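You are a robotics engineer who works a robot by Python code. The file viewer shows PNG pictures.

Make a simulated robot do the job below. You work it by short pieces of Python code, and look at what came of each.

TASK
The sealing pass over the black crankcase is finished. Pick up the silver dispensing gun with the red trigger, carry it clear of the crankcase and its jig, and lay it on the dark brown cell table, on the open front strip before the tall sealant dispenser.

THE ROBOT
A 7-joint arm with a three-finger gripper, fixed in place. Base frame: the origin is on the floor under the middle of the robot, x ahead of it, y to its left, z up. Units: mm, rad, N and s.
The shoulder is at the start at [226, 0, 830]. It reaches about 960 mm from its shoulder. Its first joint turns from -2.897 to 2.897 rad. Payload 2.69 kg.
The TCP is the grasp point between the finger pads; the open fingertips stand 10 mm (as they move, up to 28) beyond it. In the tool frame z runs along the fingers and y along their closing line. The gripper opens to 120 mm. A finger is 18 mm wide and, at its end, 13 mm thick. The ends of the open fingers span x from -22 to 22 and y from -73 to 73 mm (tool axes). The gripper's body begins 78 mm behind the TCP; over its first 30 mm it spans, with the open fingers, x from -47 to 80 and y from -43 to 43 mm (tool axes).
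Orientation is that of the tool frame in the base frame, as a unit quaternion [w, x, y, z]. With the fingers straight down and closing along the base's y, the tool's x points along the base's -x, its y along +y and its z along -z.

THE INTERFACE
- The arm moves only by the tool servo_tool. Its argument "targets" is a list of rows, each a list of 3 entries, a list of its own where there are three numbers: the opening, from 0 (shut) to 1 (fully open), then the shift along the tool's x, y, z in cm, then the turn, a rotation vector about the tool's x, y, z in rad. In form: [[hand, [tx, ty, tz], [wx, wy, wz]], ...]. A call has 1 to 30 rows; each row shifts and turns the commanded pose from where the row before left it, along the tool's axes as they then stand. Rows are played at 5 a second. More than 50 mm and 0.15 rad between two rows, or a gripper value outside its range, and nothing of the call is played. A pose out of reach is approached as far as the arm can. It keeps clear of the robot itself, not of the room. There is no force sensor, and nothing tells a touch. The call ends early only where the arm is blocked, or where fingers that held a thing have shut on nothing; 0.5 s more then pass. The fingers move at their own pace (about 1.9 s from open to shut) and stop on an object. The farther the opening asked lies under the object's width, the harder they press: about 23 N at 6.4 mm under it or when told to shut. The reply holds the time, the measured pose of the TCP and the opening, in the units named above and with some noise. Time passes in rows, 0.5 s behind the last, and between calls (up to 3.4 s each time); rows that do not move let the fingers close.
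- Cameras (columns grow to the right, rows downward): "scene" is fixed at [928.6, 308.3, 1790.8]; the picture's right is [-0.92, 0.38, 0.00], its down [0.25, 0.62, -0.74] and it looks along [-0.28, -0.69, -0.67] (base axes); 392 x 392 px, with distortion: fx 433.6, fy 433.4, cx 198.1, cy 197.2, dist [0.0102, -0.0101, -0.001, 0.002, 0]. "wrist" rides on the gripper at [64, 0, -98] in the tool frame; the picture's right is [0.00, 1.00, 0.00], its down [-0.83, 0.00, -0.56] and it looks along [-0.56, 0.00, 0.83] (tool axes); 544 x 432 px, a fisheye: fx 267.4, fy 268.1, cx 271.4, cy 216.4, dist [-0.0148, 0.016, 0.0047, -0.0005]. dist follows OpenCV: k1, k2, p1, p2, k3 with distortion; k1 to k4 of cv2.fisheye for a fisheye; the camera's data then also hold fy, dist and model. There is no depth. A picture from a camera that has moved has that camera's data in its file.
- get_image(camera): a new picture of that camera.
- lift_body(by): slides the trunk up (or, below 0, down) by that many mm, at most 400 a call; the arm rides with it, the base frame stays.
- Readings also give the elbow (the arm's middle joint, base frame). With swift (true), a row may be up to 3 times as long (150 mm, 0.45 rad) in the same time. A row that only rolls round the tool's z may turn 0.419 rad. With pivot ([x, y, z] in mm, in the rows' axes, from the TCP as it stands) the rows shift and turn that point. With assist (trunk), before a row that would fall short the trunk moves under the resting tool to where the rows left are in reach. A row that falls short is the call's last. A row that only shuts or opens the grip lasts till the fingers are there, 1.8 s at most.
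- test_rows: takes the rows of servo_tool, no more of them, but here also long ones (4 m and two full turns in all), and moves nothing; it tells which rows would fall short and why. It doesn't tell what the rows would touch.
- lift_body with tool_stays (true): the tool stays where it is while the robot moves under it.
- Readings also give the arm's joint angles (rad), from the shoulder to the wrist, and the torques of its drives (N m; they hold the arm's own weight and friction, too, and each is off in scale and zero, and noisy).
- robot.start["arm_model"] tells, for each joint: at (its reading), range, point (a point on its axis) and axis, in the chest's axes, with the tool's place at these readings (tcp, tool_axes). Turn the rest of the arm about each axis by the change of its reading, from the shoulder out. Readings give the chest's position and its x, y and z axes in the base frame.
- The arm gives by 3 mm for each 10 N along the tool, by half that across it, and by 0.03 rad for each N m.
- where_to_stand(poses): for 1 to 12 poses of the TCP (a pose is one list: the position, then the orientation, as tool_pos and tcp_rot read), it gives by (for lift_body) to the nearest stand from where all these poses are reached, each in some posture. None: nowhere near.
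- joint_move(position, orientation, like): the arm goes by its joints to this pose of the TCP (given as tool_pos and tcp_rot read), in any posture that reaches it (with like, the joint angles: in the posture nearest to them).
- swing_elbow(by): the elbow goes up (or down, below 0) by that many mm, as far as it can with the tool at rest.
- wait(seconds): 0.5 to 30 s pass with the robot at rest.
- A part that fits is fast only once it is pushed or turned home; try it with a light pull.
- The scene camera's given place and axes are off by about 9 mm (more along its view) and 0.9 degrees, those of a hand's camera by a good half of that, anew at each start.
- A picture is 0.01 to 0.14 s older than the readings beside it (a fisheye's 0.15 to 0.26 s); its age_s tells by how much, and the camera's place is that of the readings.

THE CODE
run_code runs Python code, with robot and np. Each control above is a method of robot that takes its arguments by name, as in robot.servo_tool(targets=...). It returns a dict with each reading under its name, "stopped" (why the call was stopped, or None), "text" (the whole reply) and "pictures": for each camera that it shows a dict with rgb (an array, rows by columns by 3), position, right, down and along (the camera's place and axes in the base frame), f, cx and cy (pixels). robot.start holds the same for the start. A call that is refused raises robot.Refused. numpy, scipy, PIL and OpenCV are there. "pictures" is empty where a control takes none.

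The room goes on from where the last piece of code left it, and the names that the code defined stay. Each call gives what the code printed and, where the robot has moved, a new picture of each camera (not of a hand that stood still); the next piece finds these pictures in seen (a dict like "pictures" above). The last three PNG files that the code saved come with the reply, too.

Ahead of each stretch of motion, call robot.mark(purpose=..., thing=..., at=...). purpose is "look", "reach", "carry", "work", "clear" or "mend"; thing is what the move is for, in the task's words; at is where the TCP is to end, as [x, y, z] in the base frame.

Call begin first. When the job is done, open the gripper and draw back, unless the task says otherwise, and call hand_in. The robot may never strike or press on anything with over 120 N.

Request:
begin()

```text
The code runs in /workdir/runs/start0.
time: 0.0
tool_pos: [747.5, -73.3, 959.5]
tcp_rot: [0.001, 0.0, 1.0, 0.0]
finger_gap: 120.0
joint angles: [-0.56, 2.124, 1.288, 1.166, 1.127, 2.011, 2.356]
joint torques: [-1.05, 18.22, -8.05, -3.54, -0.12, 0.16, -0.05]
elbow: [498.5, 132.2, 1025.4]
trunk travel left (down, up): [-407.0, 206.0]
chest position: [126.5, -0.2, 828.6]
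chest axes: [[1.0, 0.0, 0.0], [0.0, 1.0, 0.0], [0.0, 0.0, 1.0]]
at 0 s; pictures: scene, wrist
```

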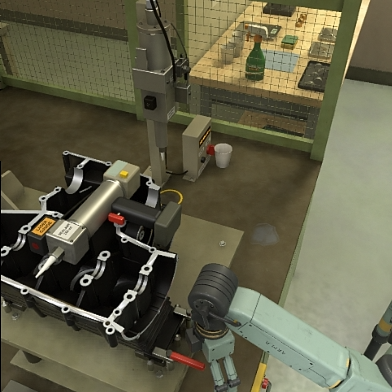

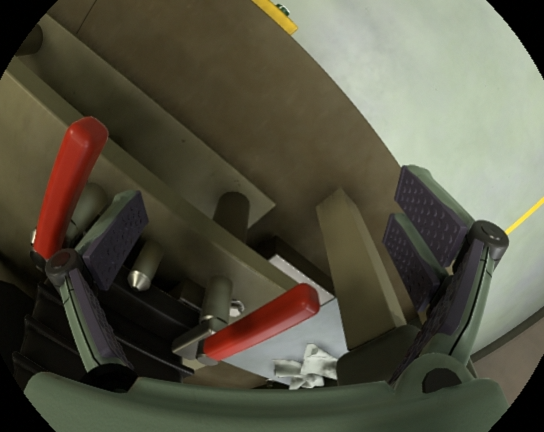

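```python
from PIL import Image
import cv2, json
s=robot.start
for k,v in s.items():
    if k not in('pictures',): print(k, v)
for c,p in s['pictures'].items():
    print(c,{k:v for k,v in p.items() if k!='rgb'})
def save(p,name,sc=3,crop=None):
    im=p['rgb'] if isinstance(p,dict) else p
    im=np.asarray(im).astype(np.uint8)
    if crop: im=im[crop[1]:crop[3],crop[0]:crop[2]]
    im=cv2.resize(im,None,fx=sc,fy=sc,interpolation=cv2.INTER_CUBIC)
    Image.fromarray(im).save(name)
save(s['pictures']['scene'],'a.png',3)
save(s['pictures']['scene'],'b.png',6,(20,130,220,300))
save(s['pictures']['wrist'],'c.png',2)
```

```text
stopped None
text time: 0.0
tool_pos: [747.5, -73.3, 959.5]
tcp_rot: [0.001, 0.0, 1.0, 0.0]
finger_gap: 120.0
joint angles: [-0.56, 2.124, 1.288, 1.166, 1.127, 2.011, 2.356]
joint torques: [-1.05, 18.22, -8.05, -3.54, -0.12, 0.16, -0.05]
elbow: [498.5, 132.2, 1025.4]
trunk travel left (down, up): [-407.0, 206.0]
chest position: [126.5, -0.2, 828.6]
chest axes: [[1.0, 0.0, 0.0], [0.0, 1.0, 0.0], [0.0, 0.0, 1.0]]
time 0.0
tool_pos [747.5, -73.3, 959.5]
tcp_rot [0.001, 0.0, 1.0, 0.0]
finger_gap 120.0
joint angles [-0.56, 2.124, 1.288, 1.166, 1.127, 2.011, 2.356]
joint torques [-1.05, 18.22, -8.05, -3.54, -0.12, 0.16, -0.05]
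elbow [498.5, 132.2, 1025.4]
trunk travel left (down, up) [-407.0, 206.0]
chest position [126.5, -0.2, 828.6]
chest axes [[1.0, 0.0, 0.0], [0.0, 1.0, 0.0], [0.0, 0.0, 1.0]]
arm_model {'at': [-0.56077, 2.12372, 1.28823, 1.16501, 1.12661, 2.00992, 2.35602], 'range': [[-2.86234, 2.86234], [-1.15192, 2.16421], [-2.56563, 2.56563], [0.03491, 2.56563], [-2.86234, 2.86234], [-2.00713, 2.00713], [-3.00197, 3.00197]], 'point': [[100.0, 0.0, 100.0], [100.0, 0.0, 0.0], [177.8, 48.9, 56.7], [373.1, 131.5, 197.4], [464.8, 84.8, 260.2], [621.4, -71.9, 364.3], [621.4, -71.9, 294.3]], 'axis': [[0.0, 0.0, -1.0], [0.5319, -0.8468, 0.0], [0.7206, 0.4526, 0.5252], [0.5754, 0.0322, -0.8172], [0.6398, -0.6401, 0.4253], [0.7073, 0.707, 0.0], [0.0001, -0.0001, -1.0]], 'slides': [False, False, False, False, False, False, False], 'tcp': [621.4, -71.9, 128.9], 'tool_axes': [[-1.0, 0.0, -0.0001], [0.0, 1.0, -0.0001], [0.0001, -0.0001, -1.0]]}
scene {'position': array([ 928.6,  308.3, 1790.8]), 'right': array([-0.9249,  0.3803,  0.    ]), 'down': array([ 0.2543,  0.6185, -0.7435]), 'along': array([-0.2827, -0.6876, -0.6688]), 'f': 433.6, 'cx': 198.1, 'cy': 197.2, 'fy': 433.4, 'dist': array([ 0.0102, -0.0101, -0.001 ,  0.002 ,  0.    ]), 'model': 'radial', 'age_s': 0.093}
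wrist {'position': array([ 681.4,  -72.4, 1056.5]), 'right': array([-0.0053,  1.    , -0.0014]), 'down': array([0.8312, 0.0052, 0.556 ]), 'along': array([ 0.556 ,  0.0017, -0.8312]), 'f': 267.4, 'cx': 271.4, 'cy': 216.4, 'fy': 268.1, 'dist': array([-0.0148,  0.016 ,  0.0047, -0.0005]), 'model': 'fisheye', 'age_s': 0.236}
at 0 s; pictures: a.png, b.png, c.png
```

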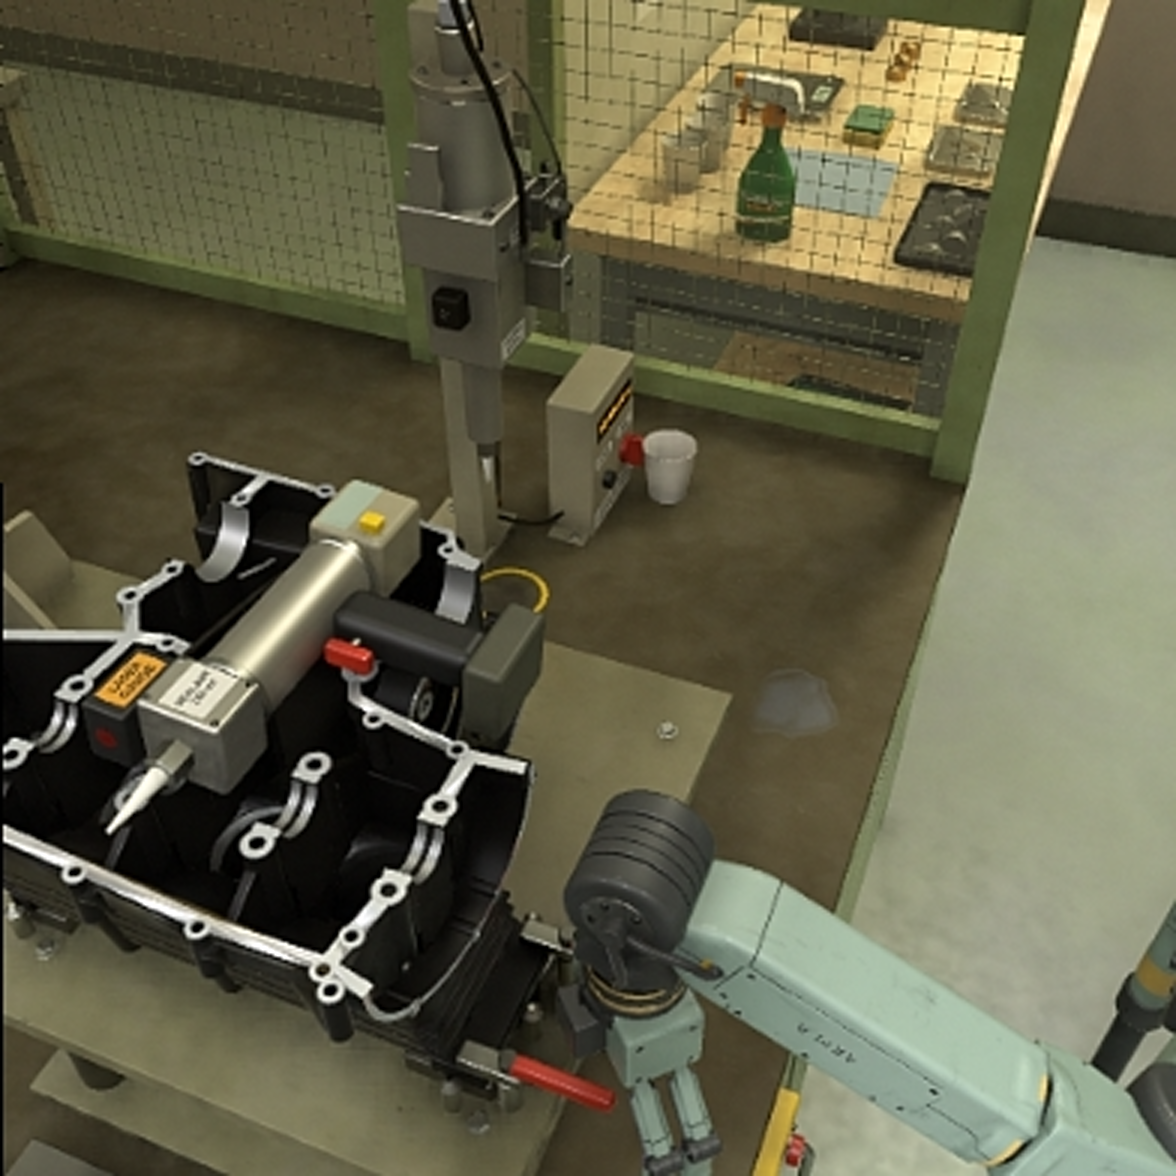

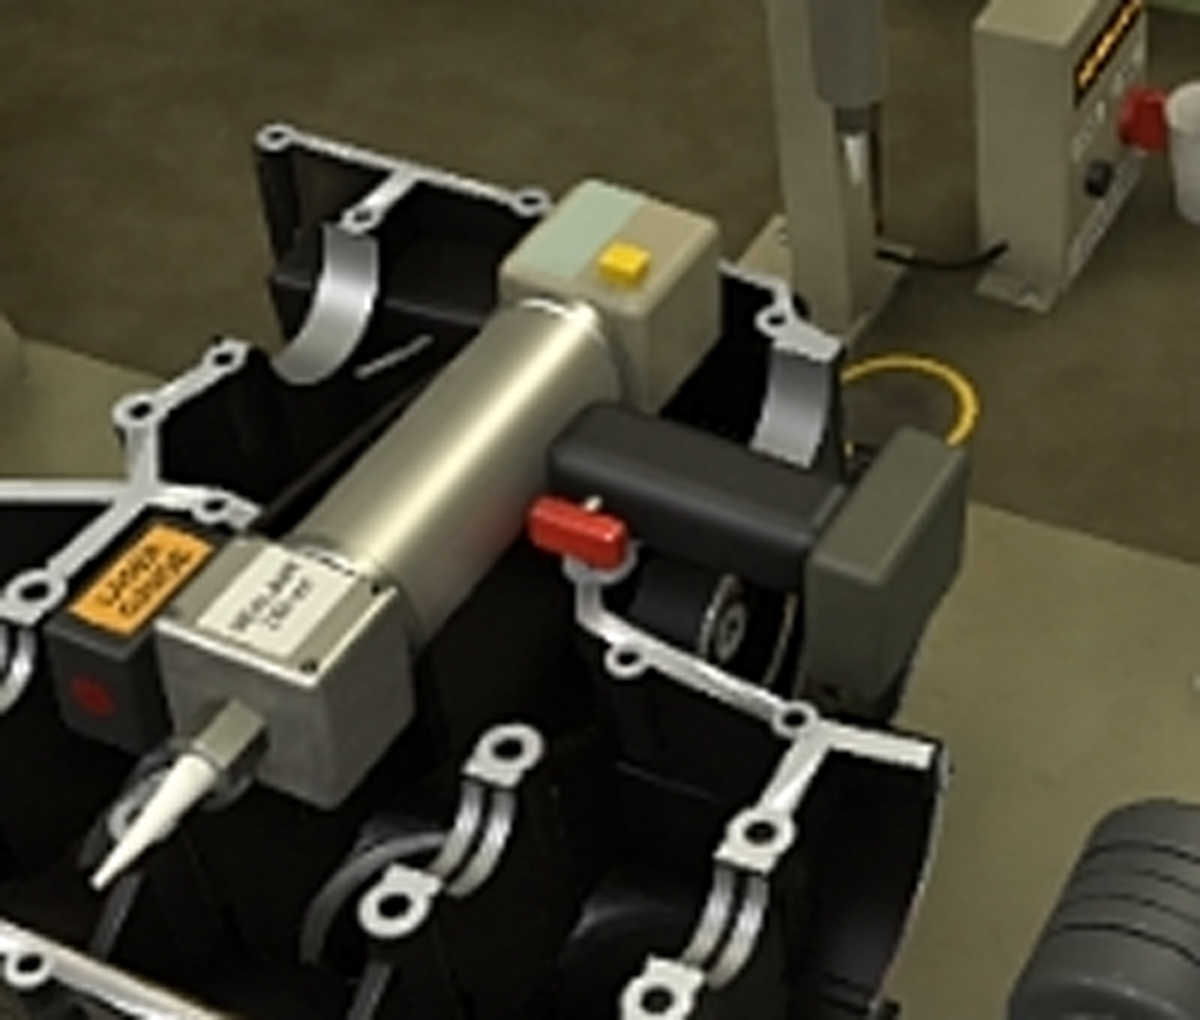

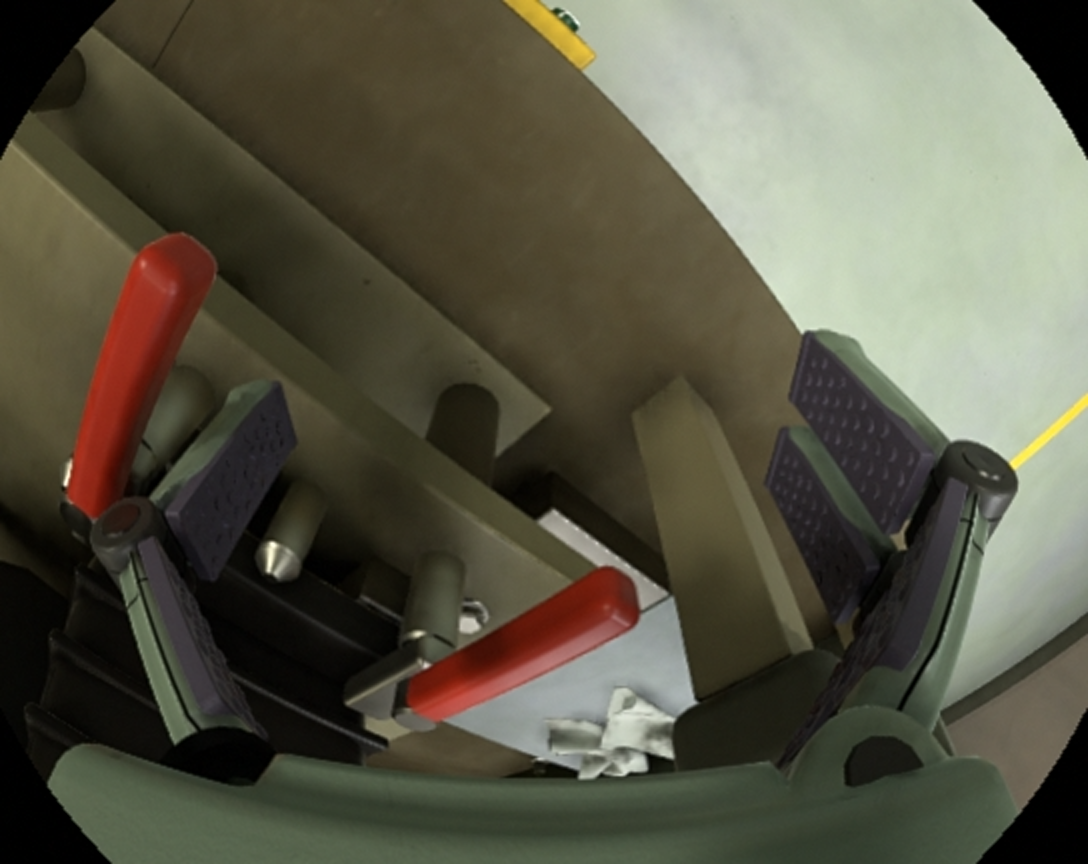

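```python
from scipy.spatial.transform import Rotation as Rot
def ray(p,u,v):
    K=np.array([[p['f'],0,p['cx']],[0,p.get('fy',p['f']),p['cy']],[0,0,1.]])
    pt=np.array([[[u,v]]],float)
    if p.get('model')=='fisheye':
        x,y=(u-p['cx'])/p['f'],(v-p['cy'])/p['fy']
        td=np.hypot(x,y); k=p['dist']; t=td
        for _ in range(30):
            f=t*(1+k[0]*t**2+k[1]*t**4+k[2]*t**6+k[3]*t**8)-td
            t-=f/(1+3*k[0]*t**2+5*k[1]*t**4+7*k[2]*t**6+9*k[3]*t**8)
        d=np.array([np.sin(t)*x/max(td,1e-9),np.sin(t)*y/max(td,1e-9),np.cos(t)])
    else:
        x,y=cv2.undistortPoints(pt,K,np.array(p['dist']))[0,0]; d=np.array([x,y,1.])
    d=d[0]*np.array(p['right'])+d[1]*np.array(p['down'])+d[2]*np.array(p['along'])
    return np.array(p['position'],float),d/np.linalg.norm(d)
def proj(p,X):
    X=np.atleast_2d(np.array(X,float))-p['position']
    c=np.stack([X@p['right'],X@p['down'],X@p['along']],1)
    if p.get('model')=='fisheye':
        r=np.hypot(c[:,0],c[:,1]); t=np.arctan2(r,c[:,2]); k=p['dist']
        td=t*(1+k[0]*t**2+k[1]*t**4+k[2]*t**6+k[3]*t**8)
        return np.stack([p['cx']+p['f']*td*c[:,0]/r,p['cy']+p['fy']*td*c[:,1]/r],1)
    K=np.array([[p['f'],0,p['cx']],[0,p.get('fy',p['f']),p['cy']],[0,0,1.]])
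    return cv2.projectPoints(c,np.zeros(3),np.zeros(3),K,np.array(p['dist']))[0][:,0]
def onz(p,u,v,z):
    o,d=ray(p,u,v); return o+d*(z-o[2])/d[2]
def tri(*obs):
    A=np.zeros((3,3));b=np.zeros(3);rs=[]
    for p,u,v in obs:
        o,d=ray(p,u,v);M=np.eye(3)-np.outer(d,d);A+=M;b+=M@o;rs.append((o,M))
    X=np.linalg.solve(A,b)
    return X.round(1),[round(float(np.linalg.norm(M@(X-o))),1) for o,M in rs]
np.set_printoptions(suppress=True,precision=3,linewidth=160)
S0=s['pictures']['scene'];W0=s['pictures']['wrist']
print('handle',tri((S0,610/3,1102/3),(W0,178/2,258/2)),tri((S0,610/3,1102/3),(W0,620/2,595/2)))
print('yellow',tri((S0,797/3,1092/3),(W0,594/2,58/2)))
print('base corner',tri((S0,32/3,1088/3),(W0,551/2,410/2)))
print('tcp',proj(S0,s['tool_pos'])*3)
save(S0,'a.png',6,(110,270,300,392))
save(S0,'b.png',6,(0,270,190,392))
save(S0,'c.png',6,(140,100,330,290))
```

```text
handle (array([ 727.5, -120.6,  940.4]), [44.1, 44.1]) (array([766.4, -57.8, 989.1]), [1.4, 1.4])
yellow (array([648.9, -52.8, 925.3]), [19.1, 19.1])
base corner (array([ 977. , -146.9,  880.7]), [179.7, 179.7])
tcp [[ 628.186 1094.121]]
at 0 s; pictures: a.png, b.png, c.png
```

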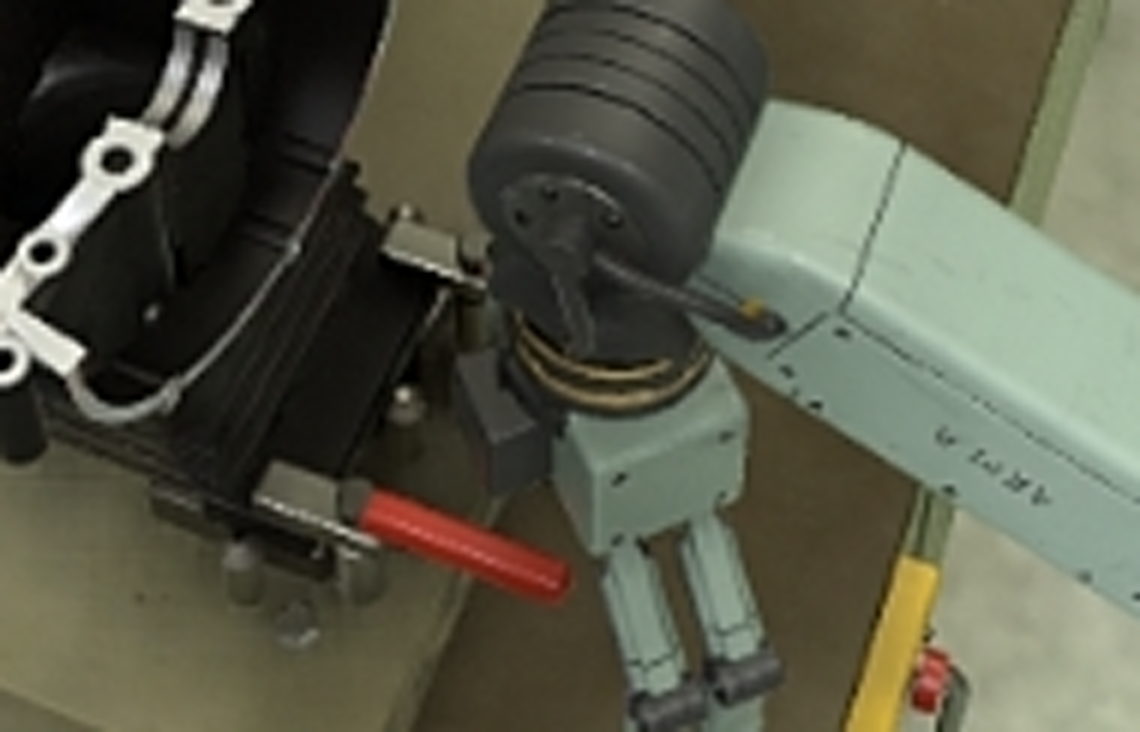

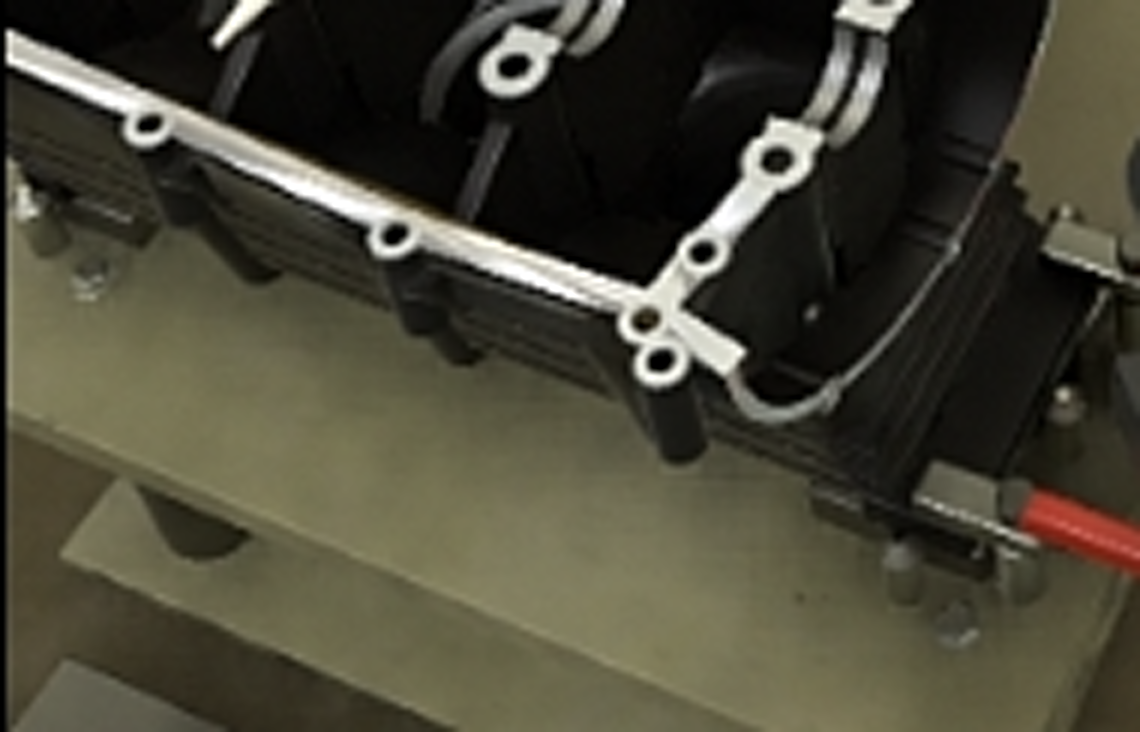

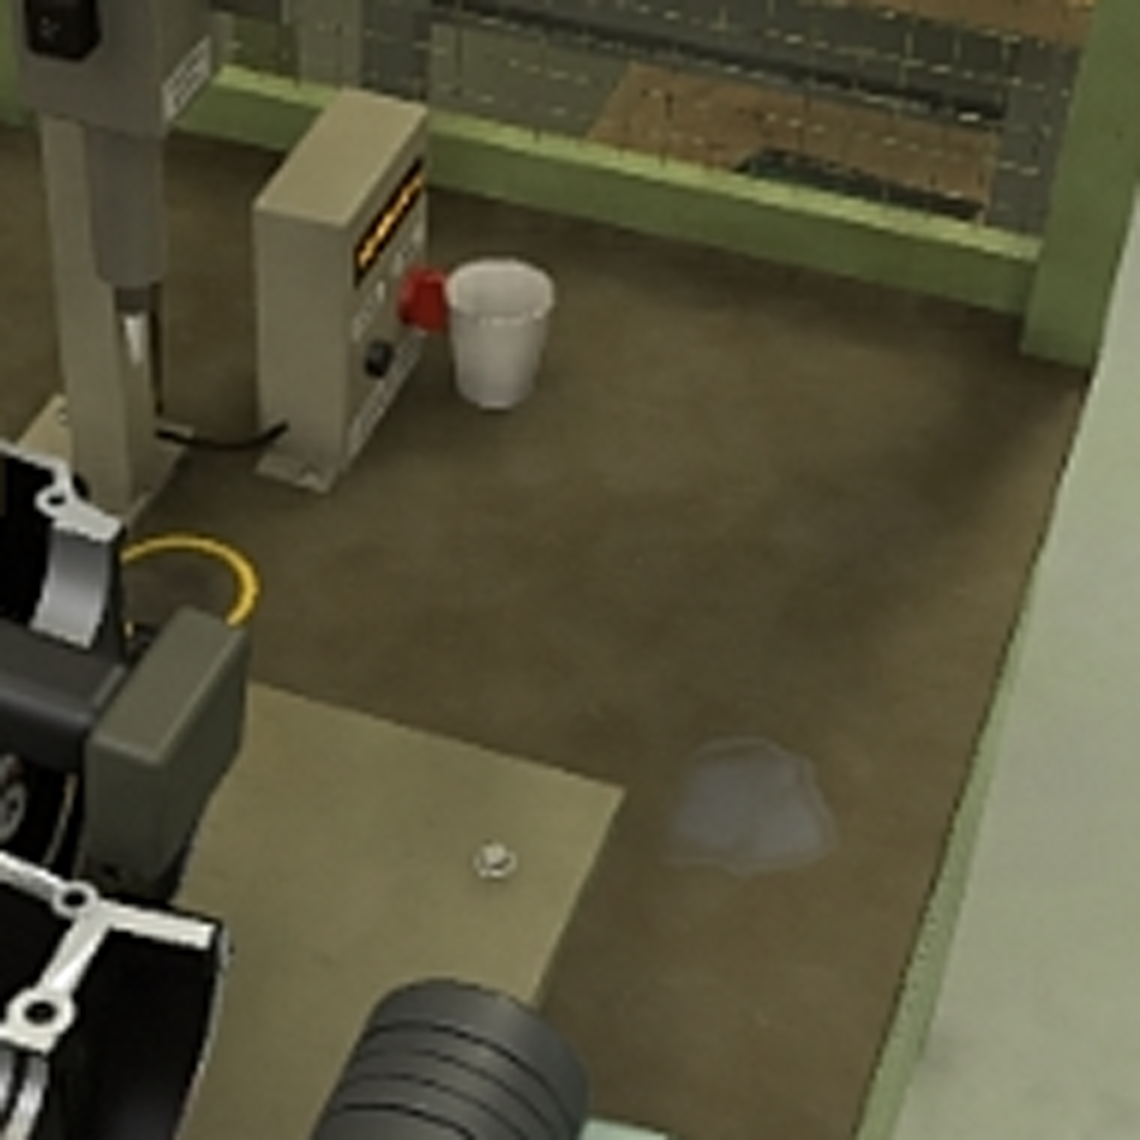

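```python
for n,X in dict(wrist=[748,-72,1193],fl=[748,-72,1123],f1=[747,-5,985],f2=[747,-140,985],cam=[683,-73,1057]).items(): print(n,proj(S0,X)*3)
print('pin',tri((S0,110+405/6,270+402/6),(W0,277/2,568/2)))
print('bolt',tri((S0,110+297/6,270+622/6),(W0,472/2,616/2)))
print('handle root',tri((S0,110+368/6,270+508/6),(W0,415/2,700/2)))
print('handle end',tri((S0,110+565/6,270+582/6),(W0,620/2,595/2)))
for z in (700,750,780,800,820,850,880,900):
    print(z,'scene edge',onz(S0,965/3,485/3,z),onz(S0,838/3,910/3,z),'wrist edge',onz(W0,590/2,80/2,z),onz(W0,800/2,330/2,z))
save(W0,'c.png',4,(0,0,300,240))
save(W0,'b.png',4,(100,170,400,410))
```

```text
wrist [[635.366 889.682]]
fl [[632.92  960.458]]
f1 [[ 673.717 1171.518]]
f2 [[590.886 990.47 ]]
cam [[724.591 982.723]]
pin (array([ 787.3, -148.2,  967.5]), [1.9, 1.9])
bolt (array([ 843.5, -100.6,  938.3]), [3.0, 3.0])
handle root (array([ 815. , -107. ,  988.5]), [0.2, 0.2])
handle end (array([765. , -57.7, 990.1]), [1.1, 1.1])
700 scene edge [ -87.402 -822.021  700.   ] [ 424.218 -288.116  700.   ] wrist edge [655.538 -43.612 700.   ] [823.046 127.105 700.   ]
750 scene edge [ -40.831 -770.21   750.   ] [ 447.338 -260.777  750.   ] wrist edge [659.166 -47.65  750.   ] [803.18   99.124 750.   ]
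780 scene edge [ -12.888 -739.123  780.   ] [ 461.21  -244.374  780.   ] wrist edge [661.342 -50.072 780.   ] [791.26   82.335 780.   ]
800 scene edge [   5.74  -718.398  800.   ] [ 470.458 -233.439  800.   ] wrist edge [662.793 -51.687 800.   ] [783.314  71.143 800.   ]
820 scene edge [  24.369 -697.674  820.   ] [ 479.706 -222.504  820.   ] wrist edge [664.244 -53.302 820.   ] [775.367  59.951 820.   ]
850 scene edge [  52.312 -666.587  850.   ] [ 493.578 -206.101  850.   ] wrist edge [666.42  -55.725 850.   ] [763.448  43.162 850.   ]
880 scene edge [  80.255 -635.5    880.   ] [ 507.45  -189.697  880.   ] wrist edge [668.596 -58.147 880.   ] [751.528  26.373 880.   ]
900 scene edge [  98.883 -614.775  900.   ] [ 516.698 -178.762  900.   ] wrist edge [670.047 -59.763 900.   ] [743.581  15.181 900.   ]
at 0 s; pictures: c.png, b.png
```

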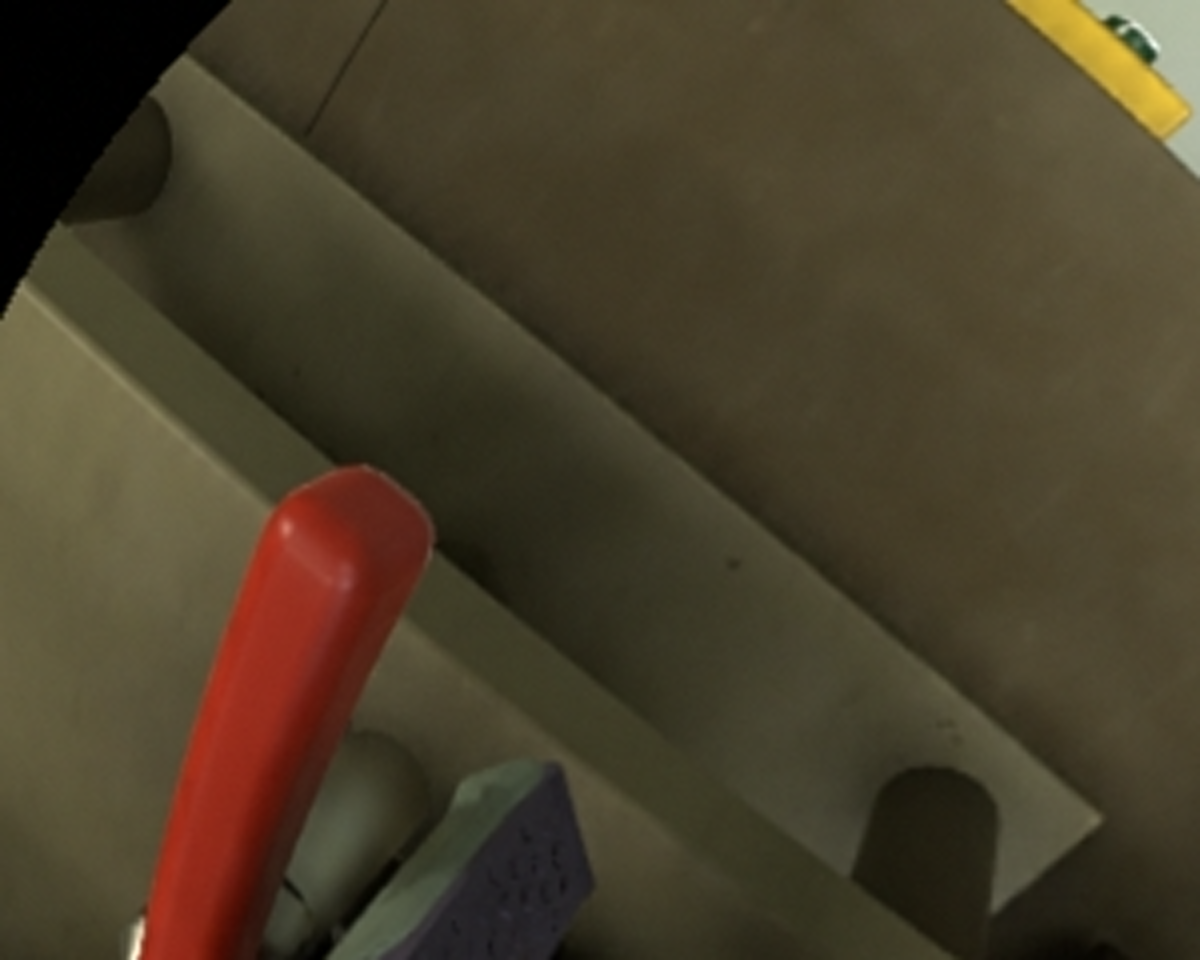

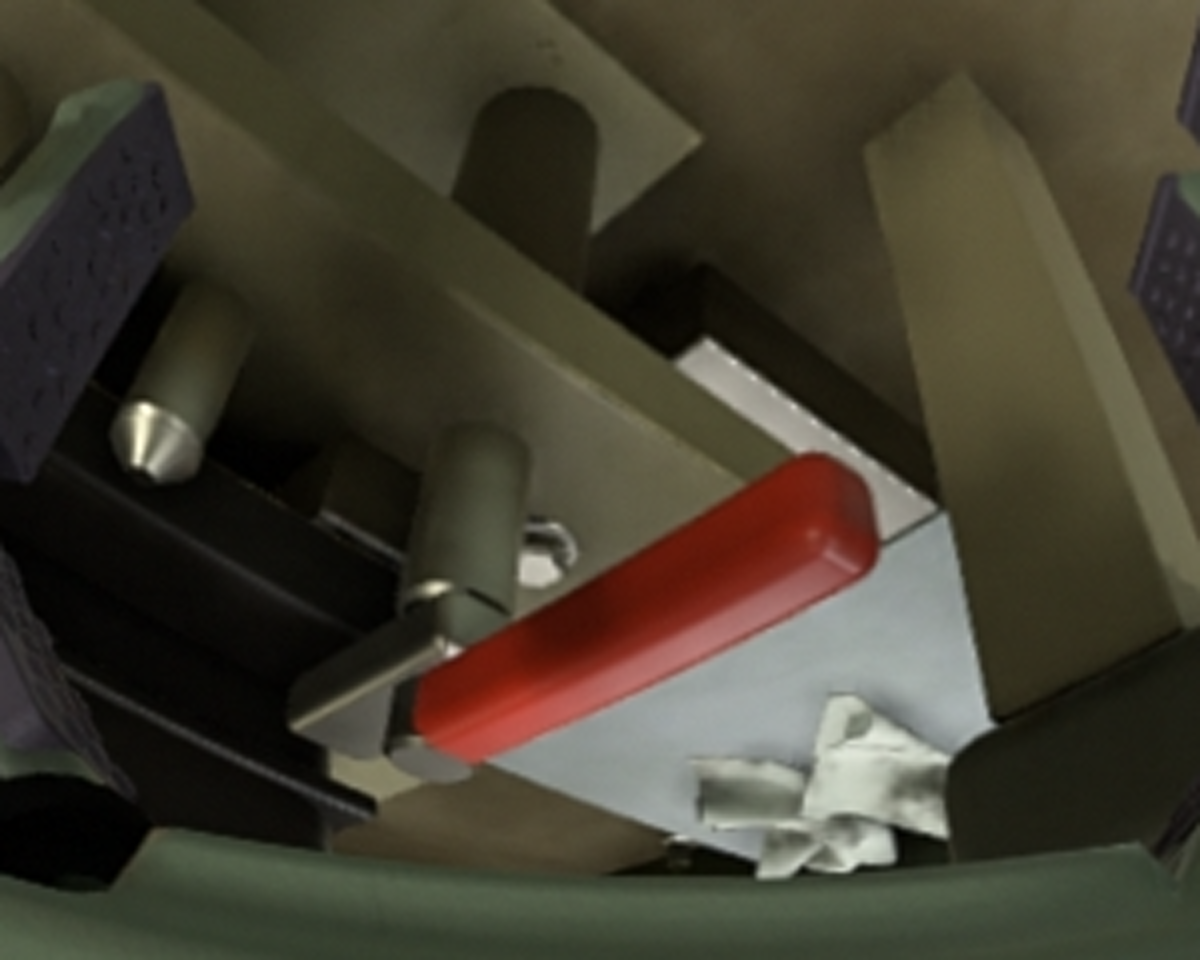

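```python
def uw(X):
    X=np.array(X,float); return np.array([(X[0]+X[1])/2**.5,(X[0]-X[1])/2**.5,X[2]]).round(1)
def xy(u,w,z): return np.array([(u+w)/2**.5,(u-w)/2**.5,z])
print('handle2 end',onz(W0,89,129,990),'root',onz(W0,48,250,990))
for z in (800,830,860): print('post base',z,onz(W0,341,188,z),onz(W0,316,207,z),'plate corner',onz(W0,275.5,205,z),uw(onz(W0,275.5,205,z)),'scene plate corner',uw(onz(S0,61/6,270+553/6,z)),uw(onz(S0,450/6,270+730/6,z)))
for uv in [(348,350),(395,328),(338,362)]:
    o,d=ray(W0,*uv);print(uv,d)
for z in (1060,1100,1140,1180):
    print(z)
    for n,(a,b) in dict(tip=(97,885),blockFL=(155,622),blockFR=(315,686),blockBR=(397,590),rearBL=(592,178),rearBR=(718,220),rearFR=(640,312),rearFL=(500,266),batt1=(920,428),batt2=(968,452),batt3=(855,578),batt4=(805,555),trig=(578,520)).items():
        X=onz(S0,20+a/6,130+b/6,z);print('  ',n,X.round(),uw(X))
```

```text
handle2 end [ 695.327 -126.15   990.   ] root [ 744.687 -172.88   990.   ]
post base 800 [814.815   4.881 800.   ] [839.817 -21.164 800.   ] plate corner [837.587 -67.353 800.   ] [544.6 639.9 800. ] scene plate corner [ 579.4 1051.4  800. ] [578.7 866.7 800. ]
post base 830 [799.211  -4.158 830.   ] [821.289 -27.157 830.   ] plate corner [819.319 -67.943 830.   ] [531.3 627.4 830. ] scene plate corner [ 588.3 1032.9  830. ] [587.6 853.8 830. ]
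post base 860 [783.607 -13.196 860.   ] [802.76  -33.149 860.   ] plate corner [801.052 -68.533 860.   ] [518.  614.9 860. ] scene plate corner [ 597.2 1014.3  860. ] [596.6 840.8 860. ]
(348, 350) [ 0.857  0.276 -0.434]
(395, 328) [ 0.774  0.438 -0.458]
(338, 362) [ 0.884  0.239 -0.402]
1060
   tip [1029. -339. 1060.] [ 487.3  967.3 1060. ]
   blockFL [ 992. -460. 1060.] [ 376.4 1027.1 1060. ]
   blockFR [ 941. -404. 1060.] [ 380.2  951.2 1060. ]
   blockBR [ 903. -442. 1060.] [ 326.   950.9 1060. ]
   rearBL [ 765. -672. 1060.] [  65.8 1016.3 1060. ]
   rearBR [ 720. -619. 1060.] [  71.2  947.1 1060. ]
   rearFR [ 770. -569. 1060.] [ 142.1  947.4 1060. ]
   rearFL [ 820. -624. 1060.] [ 138.2 1021.  1060. ]
   batt1 [ 683. -452. 1060.] [ 162.9  802.5 1060. ]
   batt2 [ 669. -431. 1060.] [ 168.6  778.1 1060. ]
   batt3 [ 736. -380. 1060.] [ 251.4  789.2 1060. ]
   batt4 [ 750. -400. 1060.] [ 247.7  813.  1060. ]
   trig [ 828. -453. 1060.] [ 265.1  905.8 1060. ]
1100
   tip [1023. -304. 1100.] [ 508.5  938.4 1100. ]
   blockFL [ 989. -418. 1100.] [ 403.7  994.9 1100. ]
   blockFR [ 941. -365. 1100.] [ 407.3  923.2 1100. ]
   blockBR [ 904. -401. 1100.] [ 356.1  922.8 1100. ]
   rearBL [ 774. -618. 1100.] [ 110.1  984.7 1100. ]
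   rearBR [ 731. -569. 1100.] [ 115.2  919.2 1100. ]
   rearFR [ 779. -521. 1100.] [ 182.2  919.6 1100. ]
   rearFL [ 826. -573. 1100.] [ 178.5  989.1 1100. ]
   batt1 [ 696. -411. 1100.] [ 201.9  782.6 1100. ]
   batt2 [ 684. -391. 1100.] [ 207.2  759.5 1100. ]
   batt3 [ 746. -343. 1100.] [ 285.5  770.  1100. ]
   batt4 [ 760. -361. 1100.] [ 282.   792.5 1100. ]
   trig [ 833. -411. 1100.] [ 298.5  880.2 1100. ]
1140
   tip [1018. -269. 1140.] [ 529.7  909.5 1140. ]
   blockFL [ 985. -376. 1140.] [ 430.9  962.7 1140. ]
   blockFR [ 940. -326. 1140.] [ 434.4  895.1 1140. ]
   blockBR [ 906. -360. 1140.] [ 386.1  894.8 1140. ]
   rearBL [ 783. -565. 1140.] [ 154.4  953.  1140. ]
   rearBR [ 743. -518. 1140.] [ 159.2  891.4 1140. ]
   rearFR [ 788. -473. 1140.] [ 222.3  891.7 1140. ]
   rearFL [ 832. -522. 1140.] [ 218.8  957.3 1140. ]
   batt1 [ 710. -369. 1140.] [ 240.8  762.7 1140. ]
   batt2 [ 698. -350. 1140.] [ 245.9  740.9 1140. ]
   batt3 [ 757. -305. 1140.] [ 319.6  750.8 1140. ]
   batt4 [ 770. -322. 1140.] [ 316.3  772.  1140. ]
   trig [ 839. -370. 1140.] [ 331.9  854.7 1140. ]
1180
   tip [1012. -233. 1180.] [ 550.9  880.5 1180. ]
   blockFL [ 982. -334. 1180.] [ 458.2  930.5 1180. ]
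   blockFR [ 939. -287. 1180.] [ 461.4  867.1 1180. ]
   blockBR [ 907. -319. 1180.] [ 416.1  866.8 1180. ]
   rearBL [ 792. -511. 1180.] [ 198.6  921.4 1180. ]
   rearBR [ 754. -467. 1180.] [ 203.2  863.6 1180. ]
   rearFR [ 796. -425. 1180.] [ 262.4  863.9 1180. ]
   rearFL [ 838. -471. 1180.] [ 259.1  925.4 1180. ]
   batt1 [ 723. -327. 1180.] [ 279.8  742.8 1180. ]
   batt2 [ 712. -310. 1180.] [ 284.5  722.4 1180. ]
   batt3 [ 767. -267. 1180.] [ 353.8  731.6 1180. ]
   batt4 [ 779. -283. 1180.] [ 350.6  751.5 1180. ]
   trig [ 844. -328. 1180.] [ 365.2  829.1 1180. ]
at 0 s; pictures: none, as the robot has not moved
```

```python
def topview(p,z,u0,u1,w0,w1,name,sc=1.0,step=100):
    # picture: right = -u, up = +w  (seen from the robot's side)
    us=np.arange(u1,u0,-1/sc);ws=np.arange(w1,w0,-1/sc)
    U,Wv=np.meshgrid(us,ws)
    X=np.stack([(U+Wv)/2**.5,(U-Wv)/2**.5,np.full_like(U,z)],-1).reshape(-1,3)
    q=proj(p,X).reshape(U.shape+(2,)).astype(np.float32)
    im=cv2.remap(np.asarray(p['rgb']).astype(np.uint8),q[...,0],q[...,1],cv2.INTER_CUBIC)
    im=(255*(im/255.)**0.75).astype(np.uint8)
    ov=im.copy()
    for u in range(int(np.ceil(u0/step))*step,u1,step):
        x=int((u1-u)*sc);cv2.line(ov,(x,0),(x,im.shape[0]),(0,255,255),1);
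    for w in range(int(np.ceil(w0/step))*step,w1,step):
        y=int((w1-w)*sc);cv2.line(ov,(0,y),(im.shape[1],y),(0,255,255),1)
    im=cv2.addWeighted(im,0.7,ov,0.3,0)
    for u in range(int(np.ceil(u0/step))*step,u1,step):
        cv2.putText(im,str(u),(int((u1-u)*sc)+2,14),0,0.45,(0,255,255),1)
    for w in range(int(np.ceil(w0/step))*step,w1,step):
        cv2.putText(im,str(w),(2,int((w1-w)*sc)-2),0,0.45,(0,255,255),1)
    Image.fromarray(im).save(name)
topview(S0,750,-700,650,400,1300,'a.png',0.9)
print('jig plate corner',uw(onz(S0,140+624/6,100+791/6,932)))
for n,(a,b) in dict(cup=(497,390),ctrl=(325,492),ring=(258,585),ringb=(180,535),dispbase=(185,452),post=(1022,352),stain=(750,805),st2=(740,738)).items(): print(n,uw(onz(S0,140+a/6,100+b/6,750)))
AM=s['arm_model']
def fk(q,chest):
    T=np.eye(4);pts=[]
    for i in range(7):
        a=np.array(AM['axis'][i]);a=a/np.linalg.norm(a);p=np.array(AM['point'][i])
        pts.append(T[:3,:3]@p+T[:3,3]+chest)
        R=Rot.from_rotvec(a*(q[i]-AM['at'][i])).as_matrix();M=np.eye(4);M[:3,:3]=R;M[:3,3]=p-R@p;T=T@M
    return T[:3,:3]@np.array(AM['tcp'])+T[:3,3]+chest,T[:3,:3]@np.array(AM['tool_axes']).T,np.array(pts)
print(fk(s['joint angles'],np.array(s['chest position'])))
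```

```text
jig plate corner [ 75.6 636.9 932. ]
cup [-404.1  867.5  750. ]
ctrl [-265.8  930.4  750. ]
ring [-170.8  933.5  750. ]
ringb [-194.1  996.2  750. ]
dispbase [-268.  1027.8  750. ]
post [-576.   560.9  750. ]
stain [-110.2  612.2  750. ]
st2 [-157.7  631.7  750. ]
(array([747.504, -72.485, 957.555]), array([[-1.   ,  0.002, -0.   ],
       [ 0.002,  1.   ,  0.001],
       [ 0.   ,  0.001, -1.   ]]), array([[ 226.5  ,   -0.2  ,  928.6  ],
       [ 226.5  ,   -0.2  ,  828.6  ],
       [ 304.324,   48.632,  885.326],
       [ 499.65 ,  131.06 , 1026.091],
       [ 591.251,   84.17 , 1088.893],
       [ 747.552,  -72.854, 1192.955],
       [ 747.538,  -72.744, 1122.955]]))
at 0 s; pictures: a.png
```

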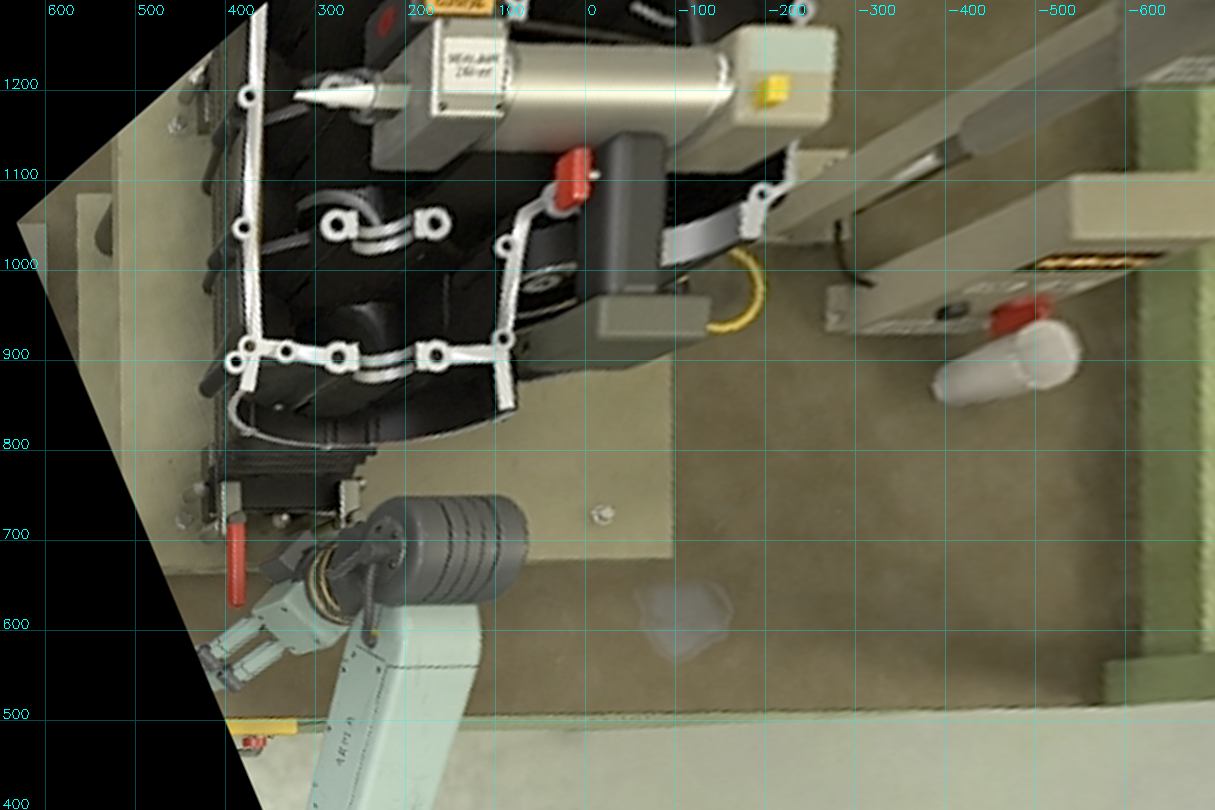

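```python
U=np.array([1,1,0])/2**.5;Wd=np.array([1,-1,0])/2**.5;Z=np.array([0,0,1.])
def Rbar(t,lean=0):
    t=np.radians(t);z=np.sin(t)*Wd-np.cos(t)*Z;x=-U;y=np.cross(z,x)
    R=np.stack([x,y,z],1)
    return R@Rot.from_rotvec([0,-np.radians(lean),0]).as_matrix()
def Rhan(t):
    t=np.radians(t);z=np.sin(t)*Wd-np.cos(t)*Z;y=U;x=np.cross(y,z)
    return np.stack([x,y,z],1)
def quat(R):
    q=Rot.from_matrix(R).as_quat();return [float(q[3]),float(q[0]),float(q[1]),float(q[2])]
def Rq(q): return Rot.from_quat([q[1],q[2],q[3],q[0]]).as_matrix()
def pose(p,R): return [float(a) for a in p]+quat(R)
for t in (0,15,25,30,35,40,45):
    a=robot.where_to_stand(poses=[pose(xy(365,925,1105),Rbar(t))])
    b=robot.where_to_stand(poses=[pose(xy(290,830,1105),Rhan(t))])
    print(t,'barrel',a['text'].replace('\n',' ')[:150],'| handle',b['text'].replace('\n',' ')[:150])
```

```text
0 barrel by: None | handle by: None
15 barrel by: None | handle by: None
25 barrel by: None | handle by: 200.0
30 barrel by: None | handle by: 200.0
35 barrel by: None | handle by: 200.0
40 barrel by: None | handle by: 200.0
45 barrel by: 200.0 | handle by: 200.0
at 0 s; pictures: scene, wrist
```

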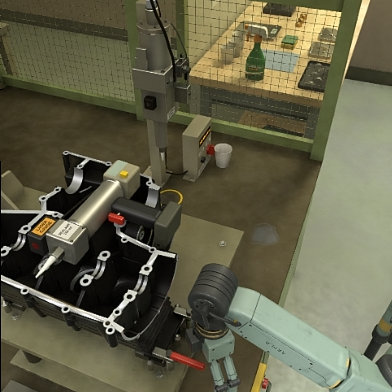

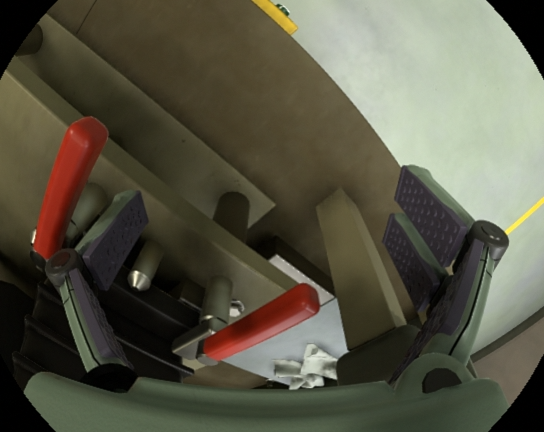

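```python
robot.mark(purpose="reach",thing="silver dispensing gun",at=[747.5,-73.3,1160.0])
r=robot.lift_body(by=200)
print(r['text'])
W1=robot.get_image(camera='wrist')['pictures']['wrist'];S1=robot.get_image(camera='scene')['pictures']['scene']
save(W1,'a.png',2.3);save(S1,'b.png',3)
```

```text
time: 3.1
tool_pos: [746.8, -71.8, 1158.7]
tcp_rot: [0.001, 0.0, 1.0, 0.0]
finger_gap: 120.0
joint angles: [-0.562, 2.122, 1.286, 1.166, 1.127, 2.011, 2.354]
joint torques: [-0.52, 18.83, -8.27, -3.67, -0.19, 0.2, -0.01]
elbow: [498.8, 129.5, 1227.8]
trunk travel left (down, up): [-607.0, 6.0]
chest position: [126.7, -0.8, 1030.0]
chest axes: [[1.0, 0.0, 0.0], [0.0, 1.0, 0.0], [0.0, 0.0, 1.0]]
at 3 s; pictures: scene, wrist, a.png, b.png
```

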